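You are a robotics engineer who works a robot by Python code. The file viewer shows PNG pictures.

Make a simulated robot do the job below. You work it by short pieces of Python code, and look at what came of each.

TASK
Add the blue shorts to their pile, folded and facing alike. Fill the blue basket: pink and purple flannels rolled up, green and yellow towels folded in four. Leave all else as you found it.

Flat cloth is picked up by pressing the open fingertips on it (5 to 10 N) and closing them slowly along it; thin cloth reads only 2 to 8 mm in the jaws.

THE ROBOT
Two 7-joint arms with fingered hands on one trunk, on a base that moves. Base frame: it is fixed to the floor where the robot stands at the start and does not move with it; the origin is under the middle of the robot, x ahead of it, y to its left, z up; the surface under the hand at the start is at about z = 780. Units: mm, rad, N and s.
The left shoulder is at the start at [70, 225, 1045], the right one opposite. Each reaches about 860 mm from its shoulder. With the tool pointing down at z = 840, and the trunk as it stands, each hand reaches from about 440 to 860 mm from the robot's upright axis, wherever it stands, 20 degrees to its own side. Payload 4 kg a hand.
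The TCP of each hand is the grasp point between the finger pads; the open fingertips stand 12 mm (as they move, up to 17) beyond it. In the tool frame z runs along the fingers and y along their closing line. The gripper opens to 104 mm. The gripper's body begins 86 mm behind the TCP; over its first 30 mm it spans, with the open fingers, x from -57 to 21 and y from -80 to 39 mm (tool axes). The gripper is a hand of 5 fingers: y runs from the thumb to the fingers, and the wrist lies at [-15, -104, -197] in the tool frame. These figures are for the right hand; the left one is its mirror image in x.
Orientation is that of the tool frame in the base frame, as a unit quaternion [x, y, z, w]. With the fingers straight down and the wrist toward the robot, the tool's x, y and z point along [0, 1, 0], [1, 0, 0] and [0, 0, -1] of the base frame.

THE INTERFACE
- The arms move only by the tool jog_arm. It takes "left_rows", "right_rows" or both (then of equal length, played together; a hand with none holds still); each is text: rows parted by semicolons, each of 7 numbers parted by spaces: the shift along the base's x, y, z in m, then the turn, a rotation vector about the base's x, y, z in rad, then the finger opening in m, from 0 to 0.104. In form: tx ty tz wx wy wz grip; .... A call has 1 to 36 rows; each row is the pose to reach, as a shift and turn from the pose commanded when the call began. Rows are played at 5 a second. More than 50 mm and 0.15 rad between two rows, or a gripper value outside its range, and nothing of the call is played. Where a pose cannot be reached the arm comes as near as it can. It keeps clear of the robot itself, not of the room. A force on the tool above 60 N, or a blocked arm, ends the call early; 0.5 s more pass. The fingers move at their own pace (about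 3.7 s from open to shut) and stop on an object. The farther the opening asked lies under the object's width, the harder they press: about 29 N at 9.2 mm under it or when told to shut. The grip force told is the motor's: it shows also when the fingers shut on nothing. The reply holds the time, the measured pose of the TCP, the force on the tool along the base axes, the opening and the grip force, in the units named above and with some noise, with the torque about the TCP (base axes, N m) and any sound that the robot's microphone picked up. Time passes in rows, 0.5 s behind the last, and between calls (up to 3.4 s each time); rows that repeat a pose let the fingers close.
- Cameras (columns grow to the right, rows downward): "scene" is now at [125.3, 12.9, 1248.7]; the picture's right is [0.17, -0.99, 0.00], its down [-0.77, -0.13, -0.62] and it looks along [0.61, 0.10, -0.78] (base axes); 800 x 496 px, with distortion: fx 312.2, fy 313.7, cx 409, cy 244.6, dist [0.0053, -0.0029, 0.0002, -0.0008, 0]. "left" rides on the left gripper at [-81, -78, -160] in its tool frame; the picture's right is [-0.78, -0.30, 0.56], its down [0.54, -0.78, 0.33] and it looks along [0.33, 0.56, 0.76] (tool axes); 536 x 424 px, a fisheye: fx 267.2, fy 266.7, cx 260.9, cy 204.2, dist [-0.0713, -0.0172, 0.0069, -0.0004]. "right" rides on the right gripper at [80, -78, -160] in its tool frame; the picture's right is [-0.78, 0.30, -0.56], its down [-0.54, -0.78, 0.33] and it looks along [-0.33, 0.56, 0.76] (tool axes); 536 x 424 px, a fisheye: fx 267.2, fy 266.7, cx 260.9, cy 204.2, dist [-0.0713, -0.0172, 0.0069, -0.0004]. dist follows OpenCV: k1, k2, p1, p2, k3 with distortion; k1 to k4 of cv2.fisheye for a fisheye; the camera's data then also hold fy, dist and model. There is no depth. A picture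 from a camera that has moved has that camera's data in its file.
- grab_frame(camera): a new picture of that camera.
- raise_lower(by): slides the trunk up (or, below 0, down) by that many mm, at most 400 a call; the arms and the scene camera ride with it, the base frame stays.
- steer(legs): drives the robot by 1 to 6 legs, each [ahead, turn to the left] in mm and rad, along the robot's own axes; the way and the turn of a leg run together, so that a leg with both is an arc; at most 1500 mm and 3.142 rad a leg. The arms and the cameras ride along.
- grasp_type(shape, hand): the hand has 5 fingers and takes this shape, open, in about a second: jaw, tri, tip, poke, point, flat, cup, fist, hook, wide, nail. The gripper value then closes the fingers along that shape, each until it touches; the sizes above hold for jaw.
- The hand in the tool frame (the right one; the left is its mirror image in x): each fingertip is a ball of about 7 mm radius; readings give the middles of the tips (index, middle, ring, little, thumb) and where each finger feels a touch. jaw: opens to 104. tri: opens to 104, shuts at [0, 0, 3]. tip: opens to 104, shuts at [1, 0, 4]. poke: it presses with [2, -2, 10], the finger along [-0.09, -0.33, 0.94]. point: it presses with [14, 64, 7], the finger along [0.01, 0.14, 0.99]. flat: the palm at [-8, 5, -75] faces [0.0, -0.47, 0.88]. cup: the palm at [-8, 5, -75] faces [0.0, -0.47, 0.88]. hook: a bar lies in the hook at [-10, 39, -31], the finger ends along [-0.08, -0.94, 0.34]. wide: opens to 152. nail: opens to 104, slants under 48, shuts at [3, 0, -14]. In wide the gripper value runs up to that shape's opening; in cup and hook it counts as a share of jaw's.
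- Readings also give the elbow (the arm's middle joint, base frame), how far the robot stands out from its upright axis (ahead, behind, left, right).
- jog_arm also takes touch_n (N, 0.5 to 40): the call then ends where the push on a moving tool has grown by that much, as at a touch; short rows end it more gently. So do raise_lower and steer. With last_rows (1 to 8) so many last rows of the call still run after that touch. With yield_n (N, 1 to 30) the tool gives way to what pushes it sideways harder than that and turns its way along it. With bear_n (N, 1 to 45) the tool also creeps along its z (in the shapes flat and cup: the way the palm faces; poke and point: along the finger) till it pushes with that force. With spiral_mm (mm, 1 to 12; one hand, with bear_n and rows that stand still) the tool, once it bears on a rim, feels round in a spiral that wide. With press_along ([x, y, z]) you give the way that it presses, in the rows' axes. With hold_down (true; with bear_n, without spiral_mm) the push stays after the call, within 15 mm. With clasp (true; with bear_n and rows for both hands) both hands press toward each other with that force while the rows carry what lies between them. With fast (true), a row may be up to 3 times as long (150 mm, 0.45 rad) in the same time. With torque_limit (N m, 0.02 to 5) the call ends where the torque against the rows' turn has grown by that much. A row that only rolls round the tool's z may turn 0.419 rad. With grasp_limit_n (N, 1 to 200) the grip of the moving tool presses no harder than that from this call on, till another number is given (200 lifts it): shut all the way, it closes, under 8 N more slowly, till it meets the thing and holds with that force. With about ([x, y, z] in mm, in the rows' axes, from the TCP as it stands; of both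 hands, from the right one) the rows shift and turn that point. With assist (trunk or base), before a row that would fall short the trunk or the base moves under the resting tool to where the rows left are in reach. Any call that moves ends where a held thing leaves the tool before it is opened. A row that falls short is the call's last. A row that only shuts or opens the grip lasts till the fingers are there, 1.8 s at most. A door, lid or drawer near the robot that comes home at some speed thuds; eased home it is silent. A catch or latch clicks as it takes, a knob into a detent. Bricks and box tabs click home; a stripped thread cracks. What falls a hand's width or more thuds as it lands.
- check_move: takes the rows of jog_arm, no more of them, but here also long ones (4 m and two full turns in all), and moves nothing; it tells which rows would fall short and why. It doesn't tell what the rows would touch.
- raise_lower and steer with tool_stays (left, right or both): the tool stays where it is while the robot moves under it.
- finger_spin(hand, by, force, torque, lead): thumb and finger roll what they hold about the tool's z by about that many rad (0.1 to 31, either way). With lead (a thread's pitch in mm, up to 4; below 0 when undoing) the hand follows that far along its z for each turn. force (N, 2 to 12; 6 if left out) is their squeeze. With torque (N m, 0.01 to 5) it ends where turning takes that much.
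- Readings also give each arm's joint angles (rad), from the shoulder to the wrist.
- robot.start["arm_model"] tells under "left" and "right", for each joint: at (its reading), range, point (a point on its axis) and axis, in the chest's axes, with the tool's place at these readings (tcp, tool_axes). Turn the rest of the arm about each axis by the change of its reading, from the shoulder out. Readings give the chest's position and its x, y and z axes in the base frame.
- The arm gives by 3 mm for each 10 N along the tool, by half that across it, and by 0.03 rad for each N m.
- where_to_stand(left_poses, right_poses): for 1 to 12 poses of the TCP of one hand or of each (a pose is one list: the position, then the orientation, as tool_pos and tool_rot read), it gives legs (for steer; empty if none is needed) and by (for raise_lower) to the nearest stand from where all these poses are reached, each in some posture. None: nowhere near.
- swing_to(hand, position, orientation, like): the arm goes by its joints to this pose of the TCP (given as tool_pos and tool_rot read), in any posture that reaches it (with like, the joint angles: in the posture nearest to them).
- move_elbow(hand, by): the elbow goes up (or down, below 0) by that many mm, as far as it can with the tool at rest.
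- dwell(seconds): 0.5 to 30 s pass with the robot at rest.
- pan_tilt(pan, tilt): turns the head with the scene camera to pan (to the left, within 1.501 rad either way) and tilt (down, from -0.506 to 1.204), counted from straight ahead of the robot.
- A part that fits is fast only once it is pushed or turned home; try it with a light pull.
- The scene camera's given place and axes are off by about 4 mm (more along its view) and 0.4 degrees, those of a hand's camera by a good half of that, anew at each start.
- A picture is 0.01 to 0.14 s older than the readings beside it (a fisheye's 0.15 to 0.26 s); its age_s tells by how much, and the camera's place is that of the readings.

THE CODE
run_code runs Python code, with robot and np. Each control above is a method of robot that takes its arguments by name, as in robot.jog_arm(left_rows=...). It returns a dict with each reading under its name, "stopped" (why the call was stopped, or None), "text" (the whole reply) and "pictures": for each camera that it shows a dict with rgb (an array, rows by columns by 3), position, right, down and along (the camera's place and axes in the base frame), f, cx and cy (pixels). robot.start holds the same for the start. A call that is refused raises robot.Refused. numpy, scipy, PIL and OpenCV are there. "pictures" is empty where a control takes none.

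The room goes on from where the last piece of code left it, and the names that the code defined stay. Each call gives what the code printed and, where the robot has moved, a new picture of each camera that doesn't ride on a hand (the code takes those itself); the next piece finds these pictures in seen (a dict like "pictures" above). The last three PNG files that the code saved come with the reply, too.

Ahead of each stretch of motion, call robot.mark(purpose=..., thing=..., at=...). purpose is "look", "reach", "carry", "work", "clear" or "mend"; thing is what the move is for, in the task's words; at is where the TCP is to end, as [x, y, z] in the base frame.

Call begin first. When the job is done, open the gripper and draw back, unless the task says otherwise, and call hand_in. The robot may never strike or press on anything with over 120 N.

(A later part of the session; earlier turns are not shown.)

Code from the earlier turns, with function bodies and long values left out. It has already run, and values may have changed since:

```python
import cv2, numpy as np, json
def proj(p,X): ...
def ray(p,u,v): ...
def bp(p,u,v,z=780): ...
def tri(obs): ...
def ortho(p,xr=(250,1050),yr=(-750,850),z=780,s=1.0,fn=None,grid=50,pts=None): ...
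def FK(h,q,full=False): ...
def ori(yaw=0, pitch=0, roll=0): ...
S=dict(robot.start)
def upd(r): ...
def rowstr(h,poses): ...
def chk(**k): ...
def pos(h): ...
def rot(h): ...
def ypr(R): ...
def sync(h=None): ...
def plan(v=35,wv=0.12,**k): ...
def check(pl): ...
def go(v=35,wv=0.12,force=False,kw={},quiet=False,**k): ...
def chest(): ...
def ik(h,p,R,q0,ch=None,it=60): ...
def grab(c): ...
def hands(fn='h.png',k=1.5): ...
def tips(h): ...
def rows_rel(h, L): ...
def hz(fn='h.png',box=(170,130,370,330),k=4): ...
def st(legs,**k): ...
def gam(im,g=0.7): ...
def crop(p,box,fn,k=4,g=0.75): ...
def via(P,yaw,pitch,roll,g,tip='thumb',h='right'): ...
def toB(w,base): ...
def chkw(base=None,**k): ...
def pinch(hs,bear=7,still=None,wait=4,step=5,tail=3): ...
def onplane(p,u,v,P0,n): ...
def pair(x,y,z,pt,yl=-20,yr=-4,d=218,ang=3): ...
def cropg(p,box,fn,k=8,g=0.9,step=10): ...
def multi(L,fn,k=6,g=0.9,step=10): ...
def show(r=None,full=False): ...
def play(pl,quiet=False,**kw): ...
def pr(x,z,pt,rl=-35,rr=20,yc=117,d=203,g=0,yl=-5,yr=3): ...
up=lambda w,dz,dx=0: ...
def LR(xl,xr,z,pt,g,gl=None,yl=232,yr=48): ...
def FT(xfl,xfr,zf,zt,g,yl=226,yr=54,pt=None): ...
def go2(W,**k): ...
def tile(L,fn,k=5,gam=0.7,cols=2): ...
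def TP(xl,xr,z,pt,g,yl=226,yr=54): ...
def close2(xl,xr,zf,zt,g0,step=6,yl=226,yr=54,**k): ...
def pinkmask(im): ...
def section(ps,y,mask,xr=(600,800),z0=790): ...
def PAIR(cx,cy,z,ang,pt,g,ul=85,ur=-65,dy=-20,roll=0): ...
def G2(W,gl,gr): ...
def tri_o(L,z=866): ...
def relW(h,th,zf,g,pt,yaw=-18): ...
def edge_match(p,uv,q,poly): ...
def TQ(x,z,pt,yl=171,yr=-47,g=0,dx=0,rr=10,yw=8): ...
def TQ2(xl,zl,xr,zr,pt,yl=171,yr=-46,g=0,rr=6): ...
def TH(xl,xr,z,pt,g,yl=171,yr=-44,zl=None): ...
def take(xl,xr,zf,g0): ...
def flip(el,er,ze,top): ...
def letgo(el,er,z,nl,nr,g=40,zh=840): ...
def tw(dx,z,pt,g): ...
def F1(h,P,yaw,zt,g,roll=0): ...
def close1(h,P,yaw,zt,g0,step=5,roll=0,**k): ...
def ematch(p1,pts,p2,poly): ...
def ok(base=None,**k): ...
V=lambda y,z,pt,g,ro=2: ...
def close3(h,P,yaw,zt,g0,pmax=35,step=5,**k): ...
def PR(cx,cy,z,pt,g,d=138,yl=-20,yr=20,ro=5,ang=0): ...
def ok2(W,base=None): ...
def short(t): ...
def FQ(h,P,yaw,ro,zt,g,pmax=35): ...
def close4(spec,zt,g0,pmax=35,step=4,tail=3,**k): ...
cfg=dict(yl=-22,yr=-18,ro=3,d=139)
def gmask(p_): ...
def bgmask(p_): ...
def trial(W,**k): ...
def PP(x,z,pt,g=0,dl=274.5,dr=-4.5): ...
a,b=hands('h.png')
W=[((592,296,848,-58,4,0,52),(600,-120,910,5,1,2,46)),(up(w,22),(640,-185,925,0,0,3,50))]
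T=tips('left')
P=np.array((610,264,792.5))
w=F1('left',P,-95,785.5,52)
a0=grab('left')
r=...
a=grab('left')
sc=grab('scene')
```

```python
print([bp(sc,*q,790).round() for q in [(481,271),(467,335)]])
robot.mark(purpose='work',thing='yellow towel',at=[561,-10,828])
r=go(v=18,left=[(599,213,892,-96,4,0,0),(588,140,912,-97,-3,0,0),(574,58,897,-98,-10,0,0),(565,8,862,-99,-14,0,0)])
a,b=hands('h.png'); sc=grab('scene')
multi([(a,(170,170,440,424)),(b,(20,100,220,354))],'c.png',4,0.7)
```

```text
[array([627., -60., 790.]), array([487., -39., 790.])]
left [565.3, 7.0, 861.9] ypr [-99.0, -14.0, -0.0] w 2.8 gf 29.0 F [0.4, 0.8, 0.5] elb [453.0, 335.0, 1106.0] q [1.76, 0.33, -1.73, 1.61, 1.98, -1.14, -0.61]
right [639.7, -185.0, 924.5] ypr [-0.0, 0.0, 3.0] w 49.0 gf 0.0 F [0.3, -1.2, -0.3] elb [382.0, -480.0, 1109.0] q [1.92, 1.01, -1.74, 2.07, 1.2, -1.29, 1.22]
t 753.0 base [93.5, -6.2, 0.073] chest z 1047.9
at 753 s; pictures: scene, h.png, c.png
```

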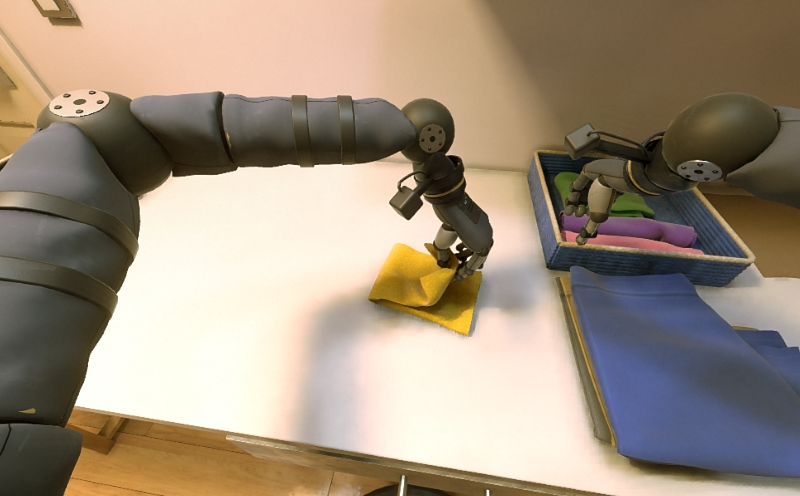

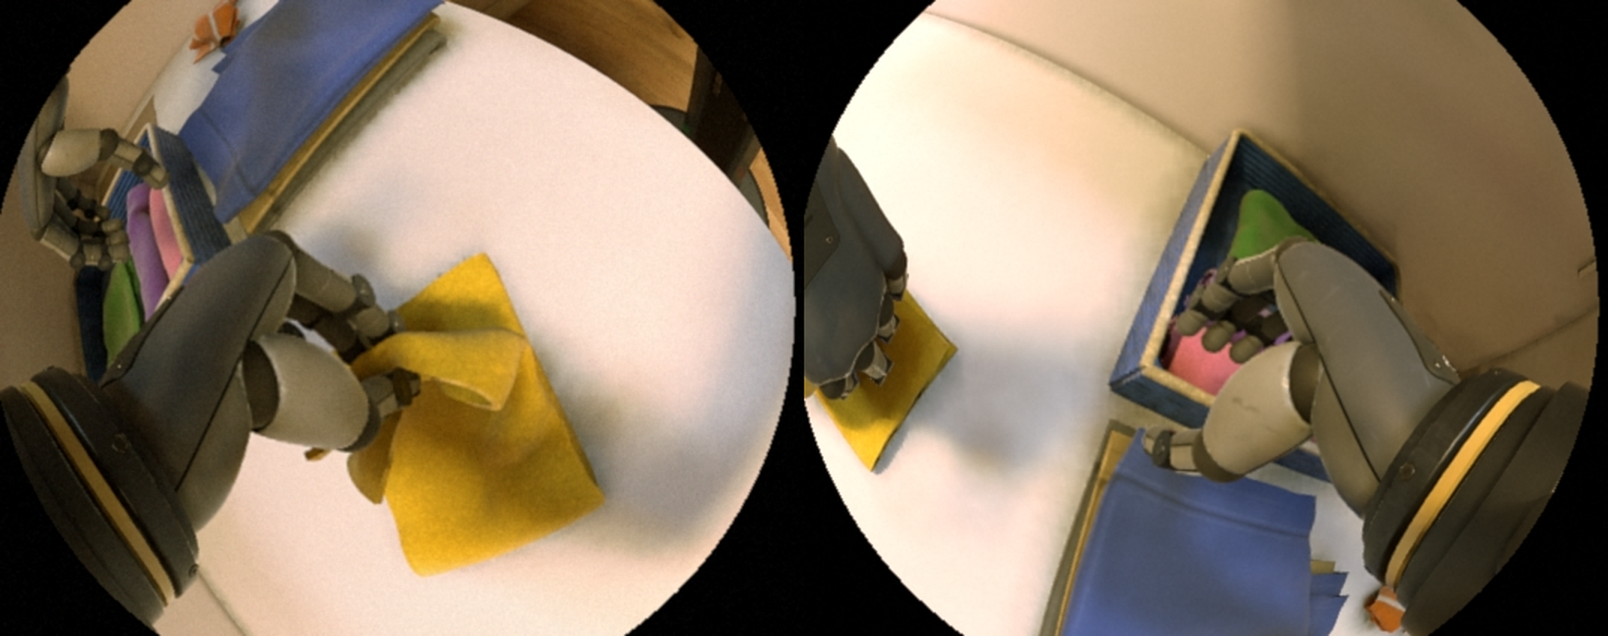

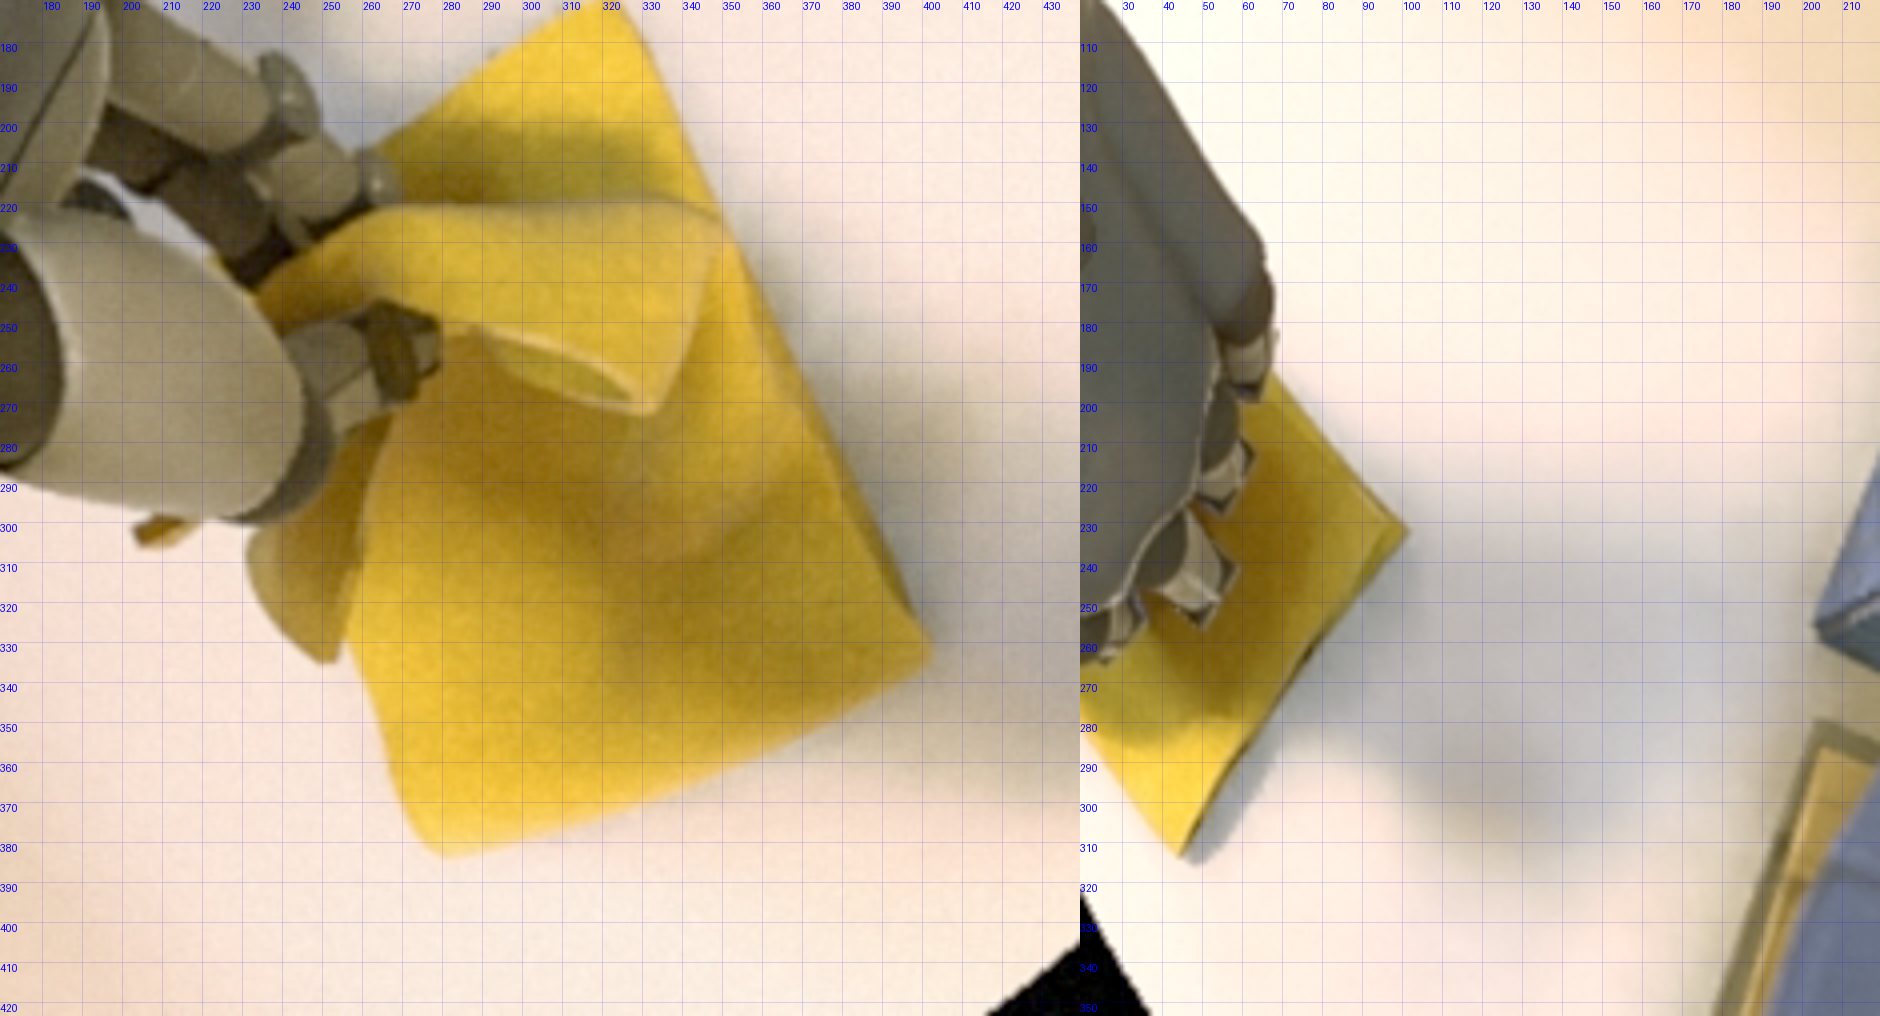

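```python
print([bp(sc,*q,795).round() for q in [(369,298),(396,245)]],[bp(a,*q,795).round() for q in [(402,333),(280,383)]])
for pt in (-35,-28,-20):
    t=ok(left=[(561,-12,832,-99,pt,0,0)]); print(pt,t[:100])
    if t=='OK': break
r=go(v=12,wv=0.1,left=[(561,-12,832,-99,pt,0,0)])
a,b=hands('h.png'); sc=grab('scene')
multi([(a,(170,170,440,424))],'c.png',5,0.7)
multi([(sc,(355,220,500,345))],'c3.png',8,0.8)
```

```text
[array([526., 137., 795.]), array([662., 115., 795.])] [array([530., 138., 795.]), array([670., 119., 795.])]
-35 OK
left [561.1, -10.8, 832.2] ypr [-99.0, -35.0, 0.0] w 2.2 gf 29.1 F [0.3, 1.0, 0.3] elb [467.0, 243.0, 1127.0] q [1.83, 0.04, -1.88, 1.48, 1.88, -1.28, -0.45]
right [639.9, -184.5, 924.5] ypr [-0.0, 0.0, 3.0] w 49.0 gf 0.1 F [0.5, -0.3, -0.2] elb [382.0, -480.0, 1109.0] q [1.91, 1.01, -1.74, 2.07, 1.2, -1.29, 1.22]
t 754.7 base [93.5, -6.2, 0.073] chest z 1047.8
at 755 s; pictures: scene, h.png, c.png, c3.png
```

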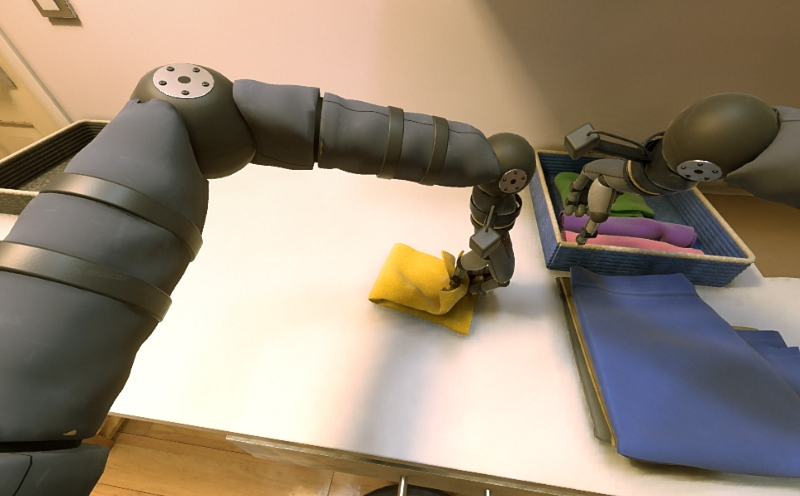

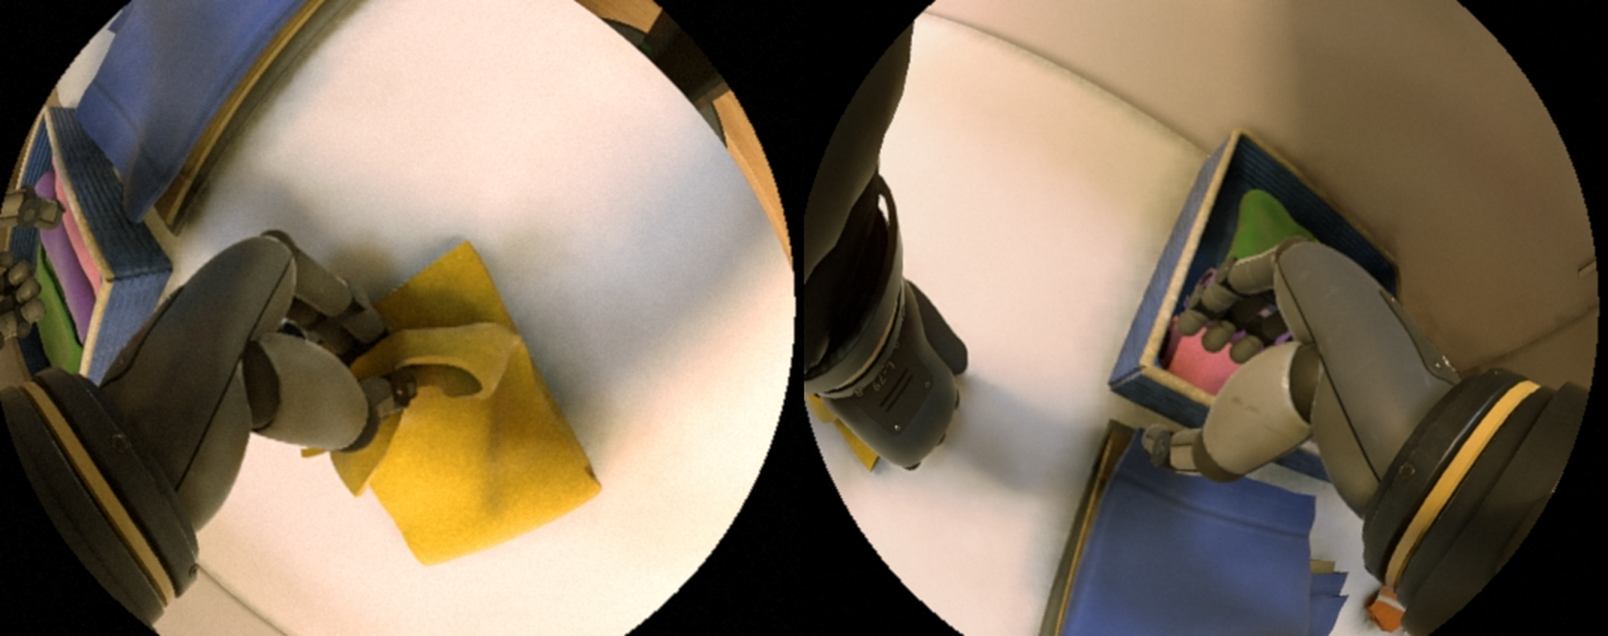

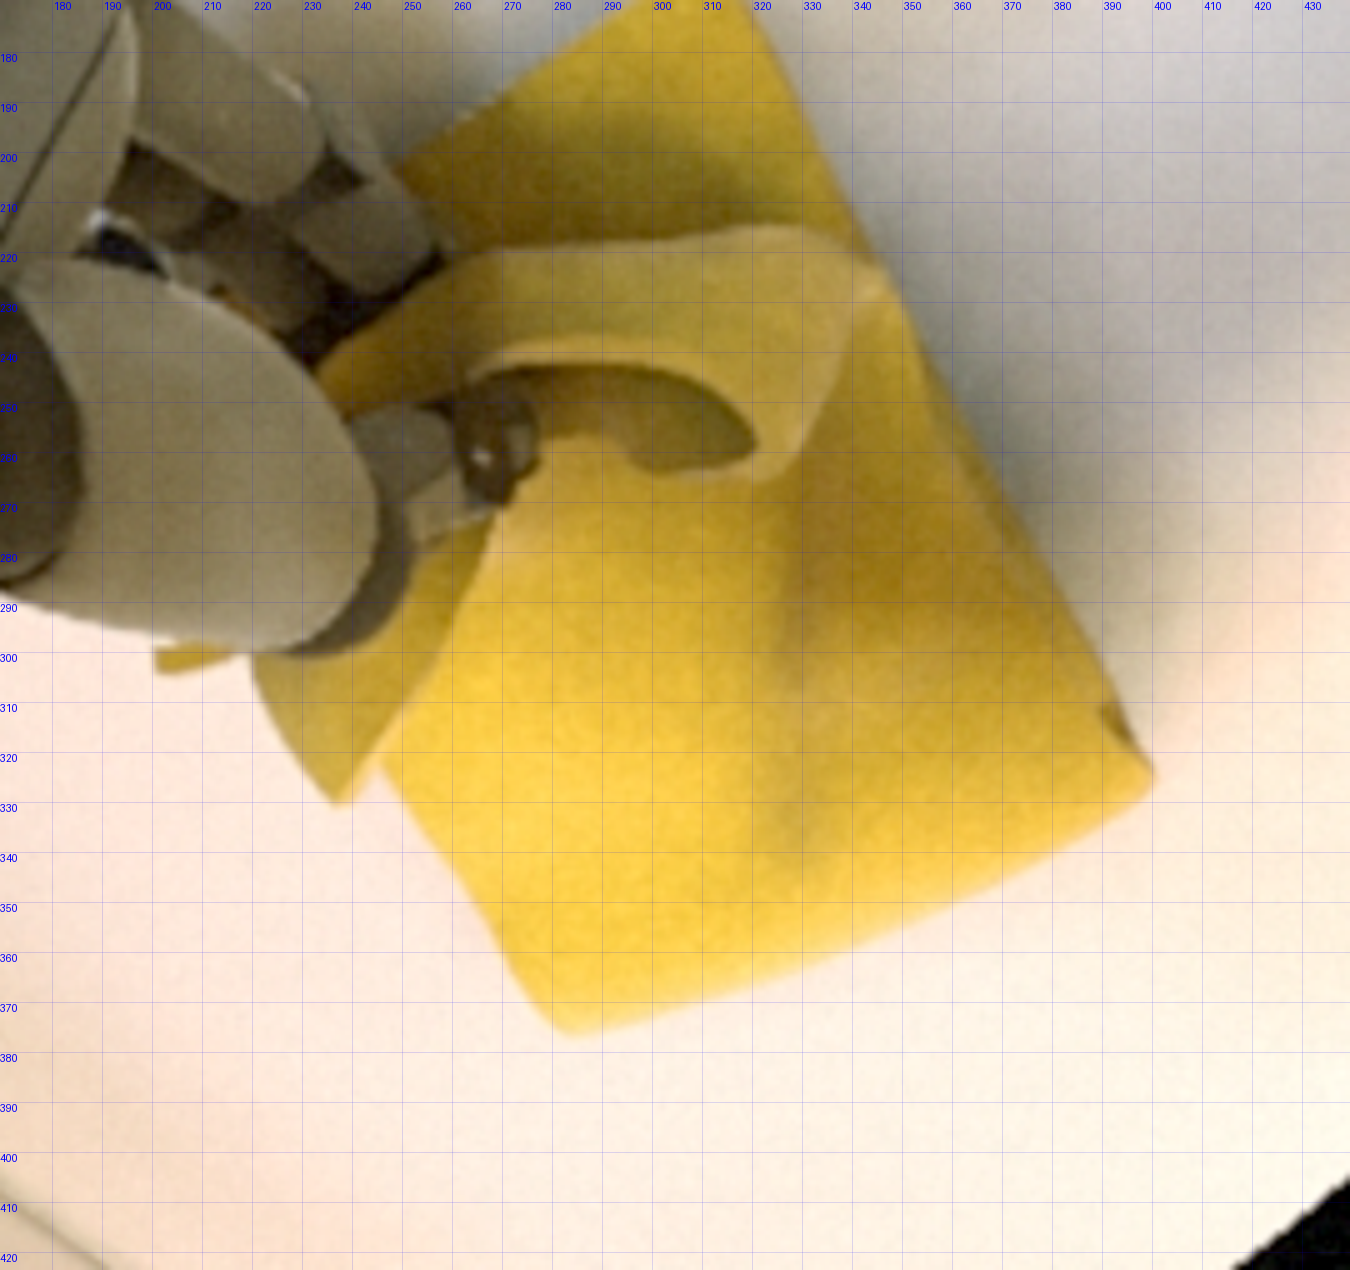

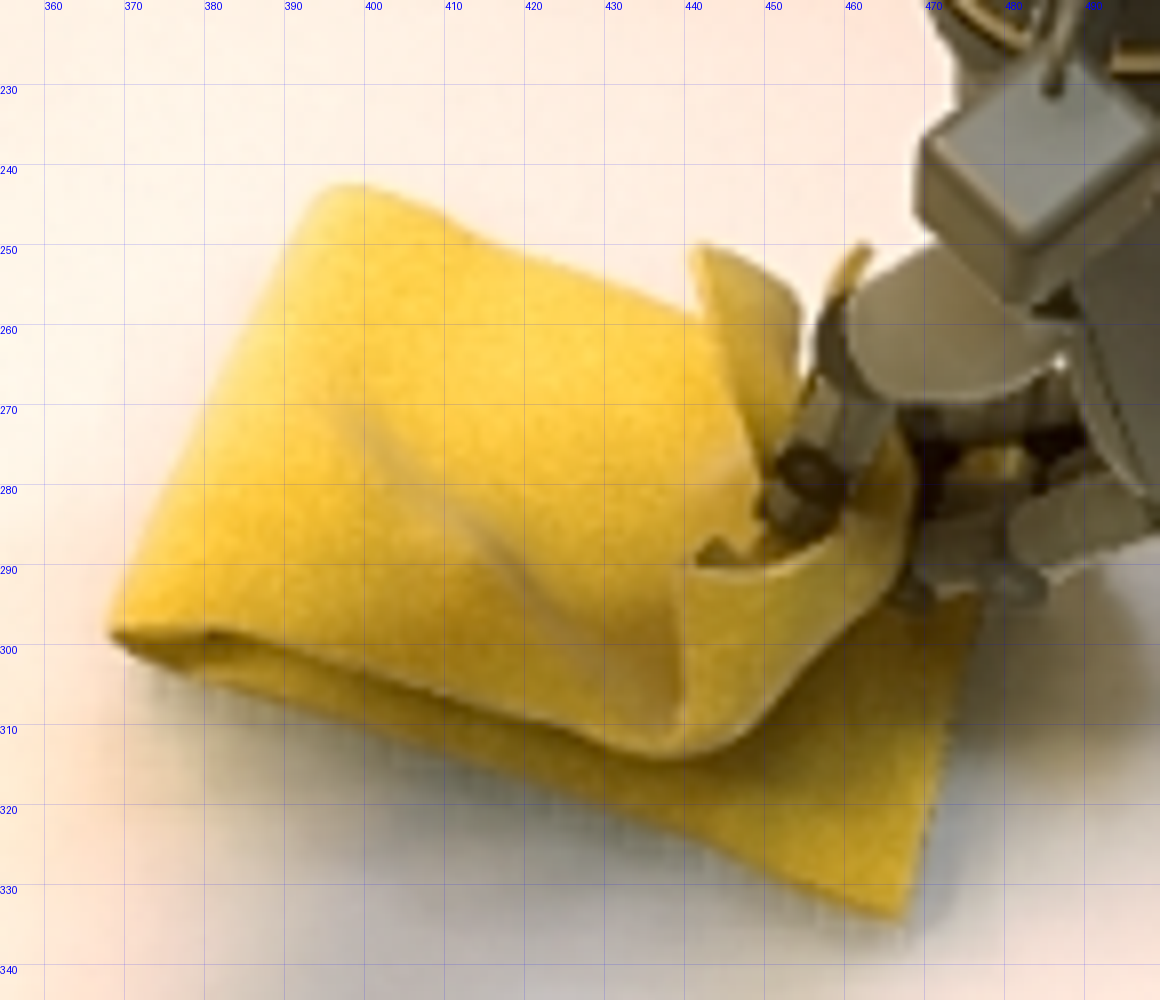

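```python
print(tips('left')[4])
robot.mark(purpose='clear',thing='yellow towel',at=[560,-60,870])
V=lambda P,pt,g: via(P,-99,pt,0,g,h='left')
r=go(v=[3,3],wv=0.04,left=[V((562,-3,832),-28,18),V((562,-3,829),-20,38)])
a1=grab('left'); s1=grab('scene')
multi([(s1,(355,220,520,345)),(a1,(190,170,420,400))],'c3.png',4,0.8)
```

```text
[560.  -8. 833.]
left [557.9, -28.0, 822.9] ypr [-99.0, -20.0, -0.0] w 36.9 gf 0.1 F [0.6, 0.5, 0.6] elb [468.0, 284.0, 1102.0] q [1.75, 0.17, -1.81, 1.55, 1.9, -1.11, -0.51]
right [640.0, -184.5, 924.4] ypr [-0.0, 0.0, 3.0] w 49.0 gf 0.2 F [1.2, -1.0, 0.6] elb [382.0, -480.0, 1110.0] q [1.91, 1.01, -1.74, 2.07, 1.2, -1.29, 1.22]
t 756.5 base [93.5, -6.2, 0.073] chest z 1048.4
at 757 s; pictures: scene, c3.png
```

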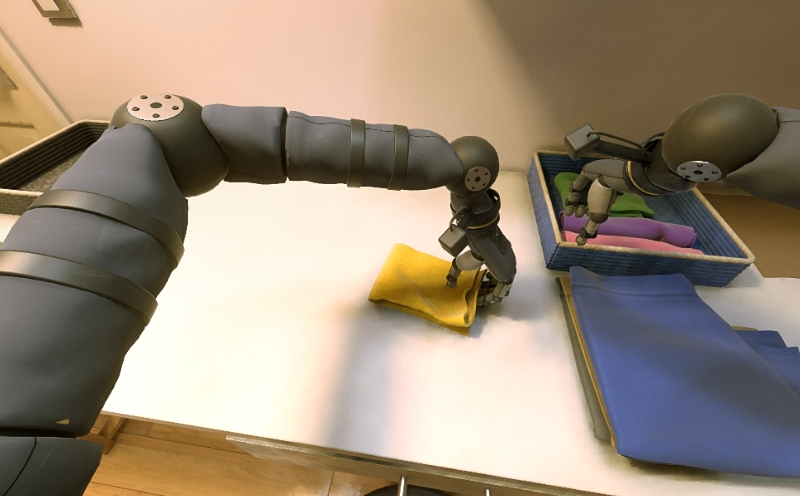

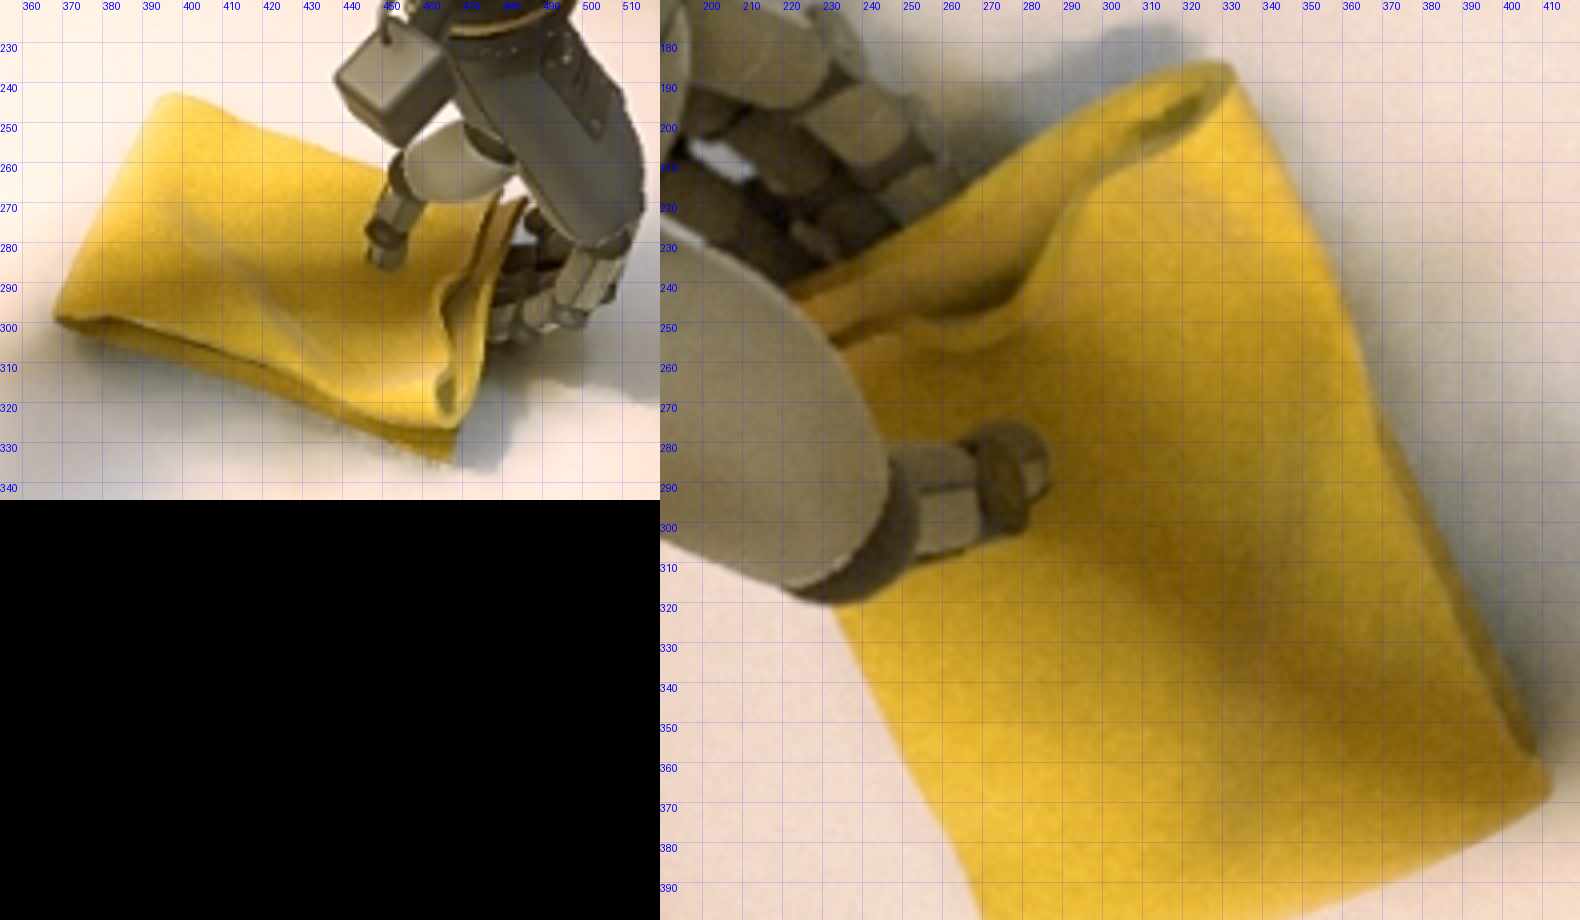

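```python
r=go(v=[7,7,9,20],wv=0.08,left=[V((561,-10,824),-13,50),V((558,-28,819),-8,52),V((555,-45,821),-4,52),(560,-55,880,-85,0,0,52)])
a,b=hands('h.png'); sc=grab('scene')
ortho(a,(440,720),(-110,180),800,4,'o.png')
multi([(sc,(355,220,520,345))],'c3.png',8,0.8)
```

```text
left [560.1, -56.0, 880.5] ypr [-85.0, -0.0, 0.0] w 51.5 gf 0.1 F [0.3, 1.3, -0.4] elb [452.0, 338.0, 1105.0] q [1.76, 0.34, -1.71, 1.69, 1.92, -0.85, -0.3]
right [640.2, -185.1, 923.9] ypr [-0.0, 0.0, 3.0] w 49.0 gf 0.1 F [0.3, -0.1, 0.4] elb [382.0, -480.0, 1109.0] q [1.92, 1.01, -1.74, 2.07, 1.2, -1.29, 1.22]
t 759.1 base [93.5, -6.2, 0.073] chest z 1047.3
at 759 s; pictures: scene, h.png, o.png, c3.png
```

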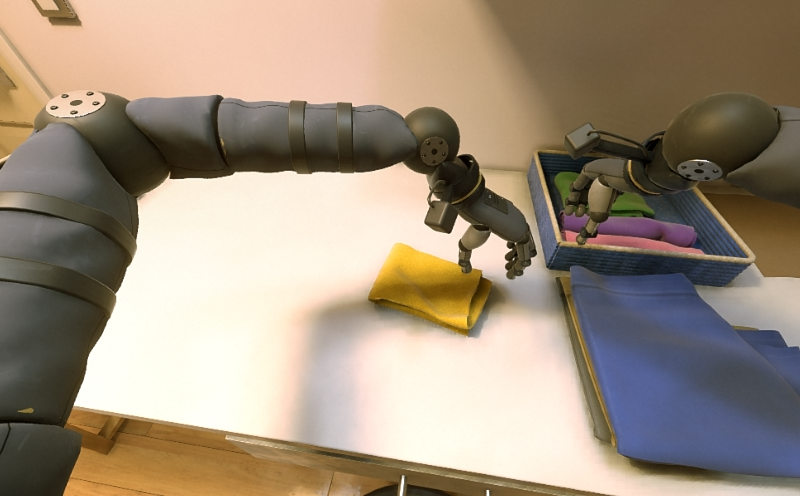

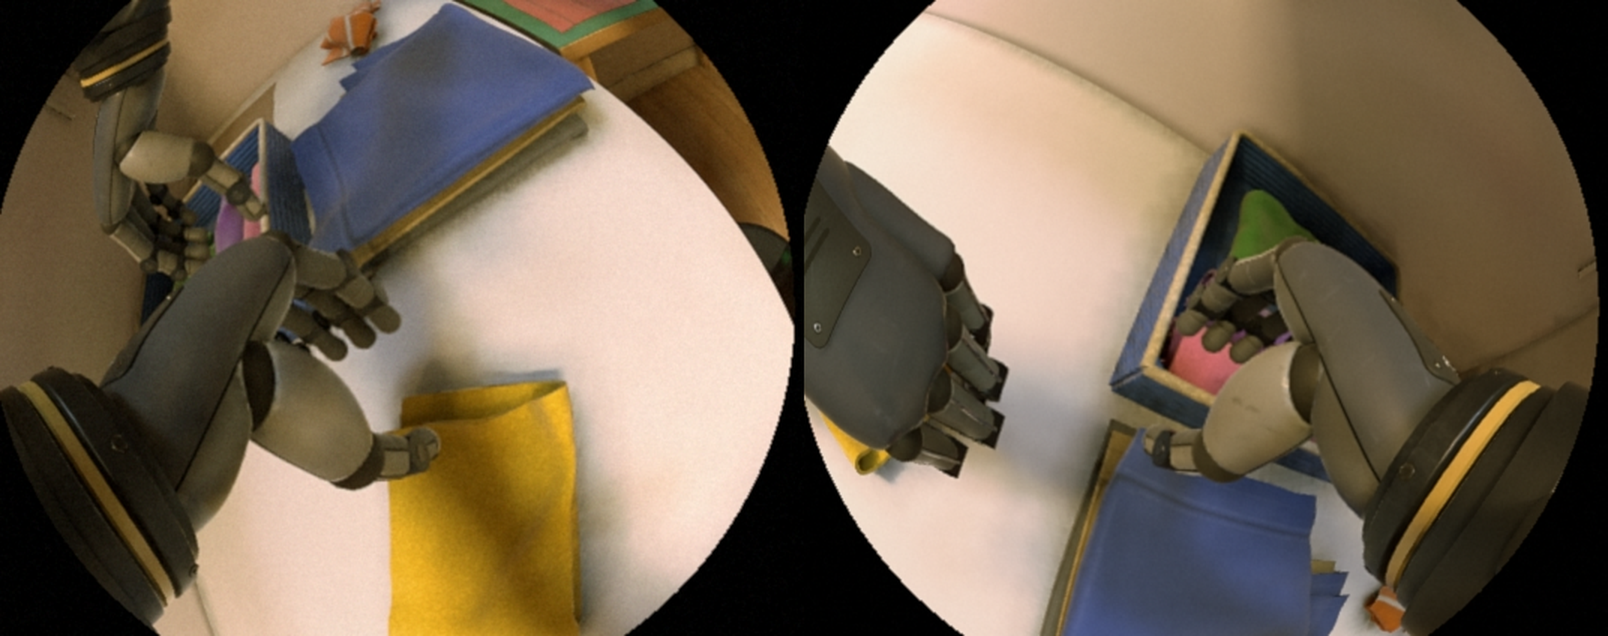

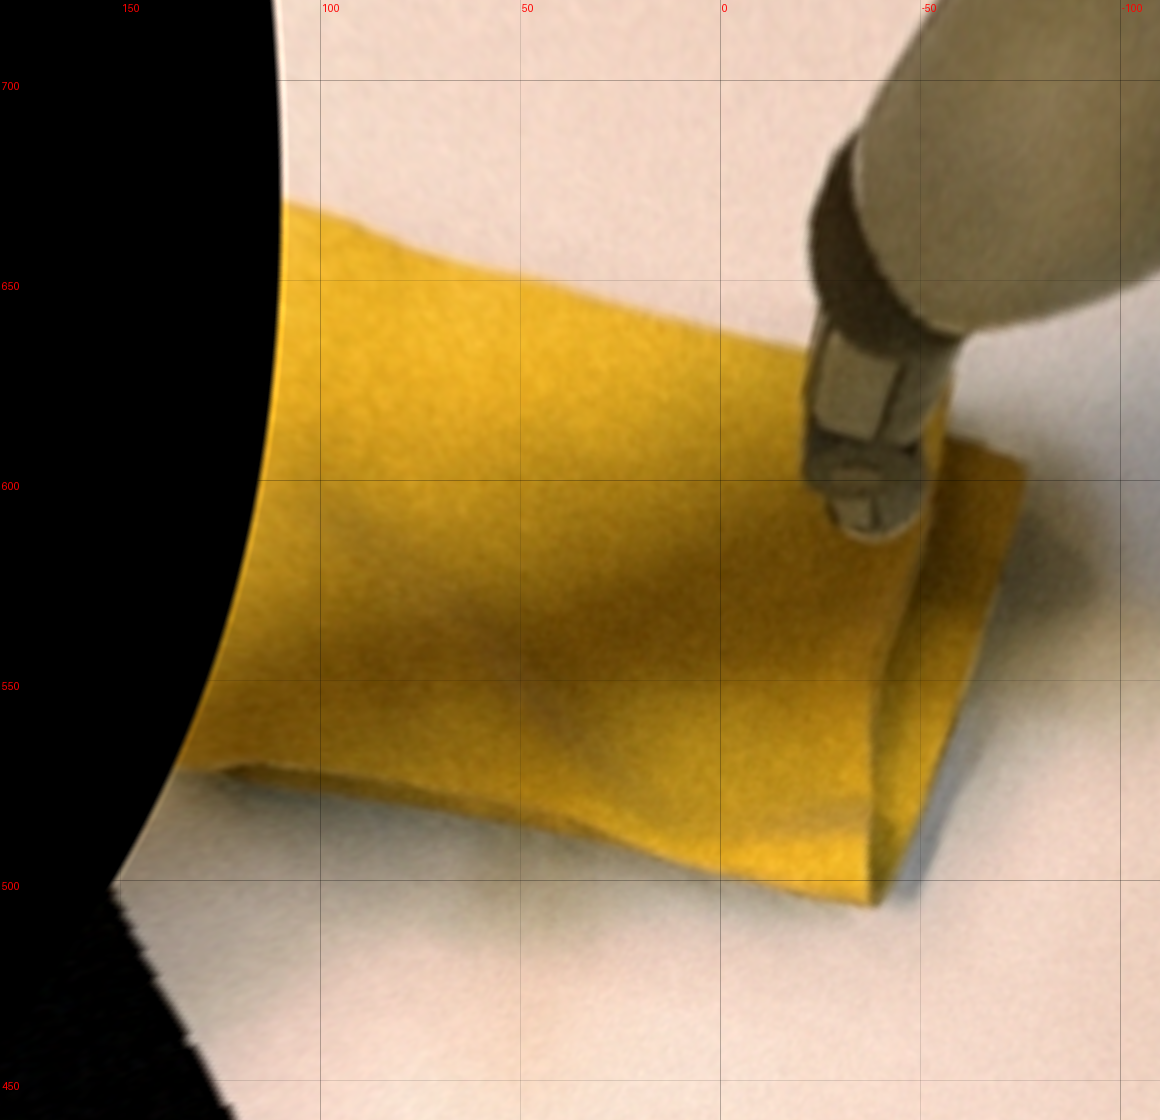

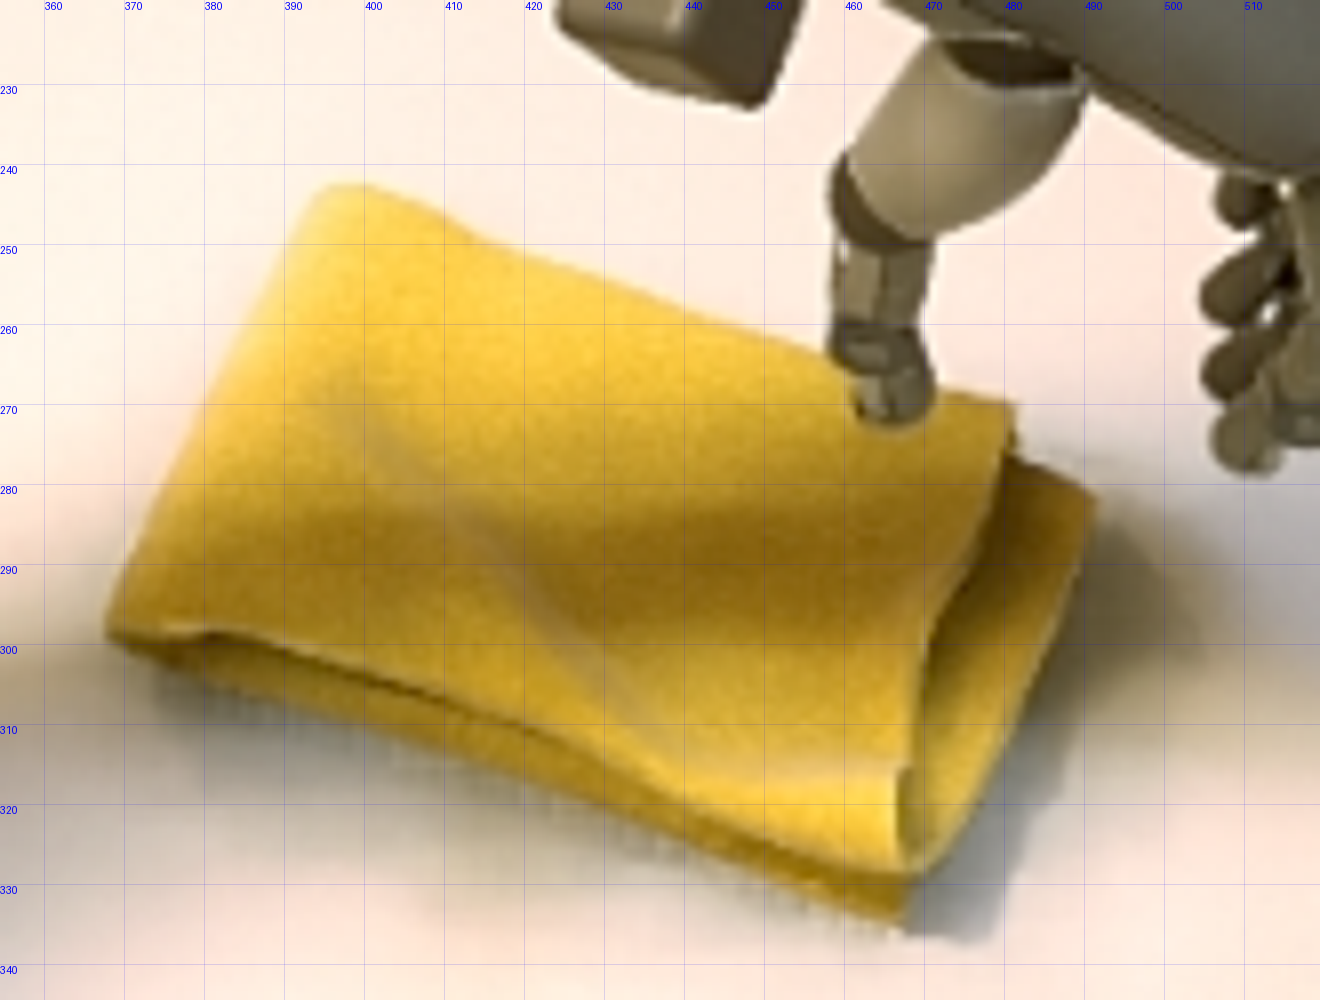

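```python
print(cfg)
print([bp(sc,*q,785).round() for q in [(372,302),(400,312),(430,321),(466,335)]],[bp(sc,*q,803).round() for q in [(368,298),(400,303),(430,316),(468,329)]])
```

```text
{'yl': -22, 'yr': -18, 'ro': 3, 'd': 139}
[array([525., 131., 785.]), array([514.,  78., 785.]), array([505.,  24., 785.]), array([490., -38., 785.])] [array([521., 136., 803.]), array([520.,  79., 803.]), array([504.,  25., 803.]), array([491., -39., 803.])]
at 759 s; pictures: none, as the robot has not moved
```

```python
spec={'left':((565,107.5,804),-34,-3),'right':((538,-28,804),-30,3)}
def seq(spec):
    W=[(up(FQ('left',*spec['left'],786,50),45),up(FQ('right',*spec['right'],786,50),45))]
    for g in (50,30,8): W.append((FQ('left',*spec['left'],786,g),FQ('right',*spec['right'],786,g)))
    W.append(PR(560,38,850,32,0,ang=-12,**cfg)); W.append(PR(630,22,950,22,0,ang=-12,**cfg))
    return W
for base in [None,(93.5,-6.2,-0.256),(60,0,-0.256),(30,5,-0.256),(0,10,-0.256),(30,-10,0.0)]:
    print(base,ok2(seq(spec),base)[:200])
```

```text
None OK
(93.5, -6.2, -0.256) left hand would fall short: row 1, 2, 3, 4, 5 (row 1: joint 4 at its end (1 is at the shoulder); short by 73.0 mm and 0.279 rad; another posture of the arm reaches the last pose; with assist the robot
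(60, 0, -0.256) OK
(30, 5, -0.256) OK
(0, 10, -0.256) OK
(30, -10, 0.0) OK
at 759 s; pictures: scene
```

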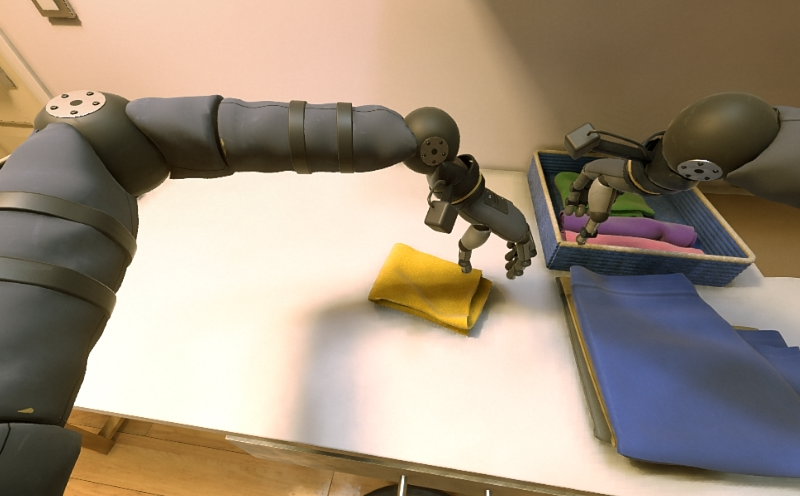

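```python
wl=FQ('left',*spec['left'],786,50); wr=FQ('right',*spec['right'],786,50)
W=[((548,65,888,-55,8,-2,50),(585,-120,897,-14,7,3,50)),(up(wl,32),up(wr,32))]
print(trial(W+[(wl,wr)]))
robot.mark(purpose='reach',thing='yellow towel',at=list(np.round(wl[:3])))
r=go2(W,v=22,wv=0.12)
a,b=hands('h.png'); sc=grab('scene')
T=np.vstack([tips('left'),tips('right')]); print(T)
ortho(a,(440,700),(-100,190),795,3,'o.png',pts=[t[:2] for t in T]);ortho(b,(440,700),(-100,190),795,3,'o2.png',pts=[t[:2] for t in T])
```

```text
OK
left [536.7, 124.3, 830.7] ypr [-34.0, 17.0, -3.0] w 50.5 gf 0.0 F [-1.7, 2.2, 1.1] elb [306.0, 513.0, 1053.0] q [1.63, 1.05, -1.87, 2.36, 0.62, -0.7, 1.11]
right [511.0, -9.3, 830.6] ypr [-30.0, 16.0, 3.0] w 49.0 gf 0.0 F [-0.4, -2.1, 1.4] elb [500.0, -195.0, 1130.0] q [1.84, 0.04, -1.97, 2.18, 1.15, -1.93, 2.72]
t 762.2 base [93.5, -6.2, 0.073] chest z 1048.1
[[561. 101. 836.]
 [570. 115. 835.]
 [578. 130. 839.]
 [586. 144. 849.]
 [511. 141. 819.]
 [542. -19. 836.]
 [533. -35. 835.]
 [524. -50. 839.]
 [514. -62. 849.]
 [484.   7. 817.]]
at 762 s; pictures: scene, h.png, o.png, o2.png
```

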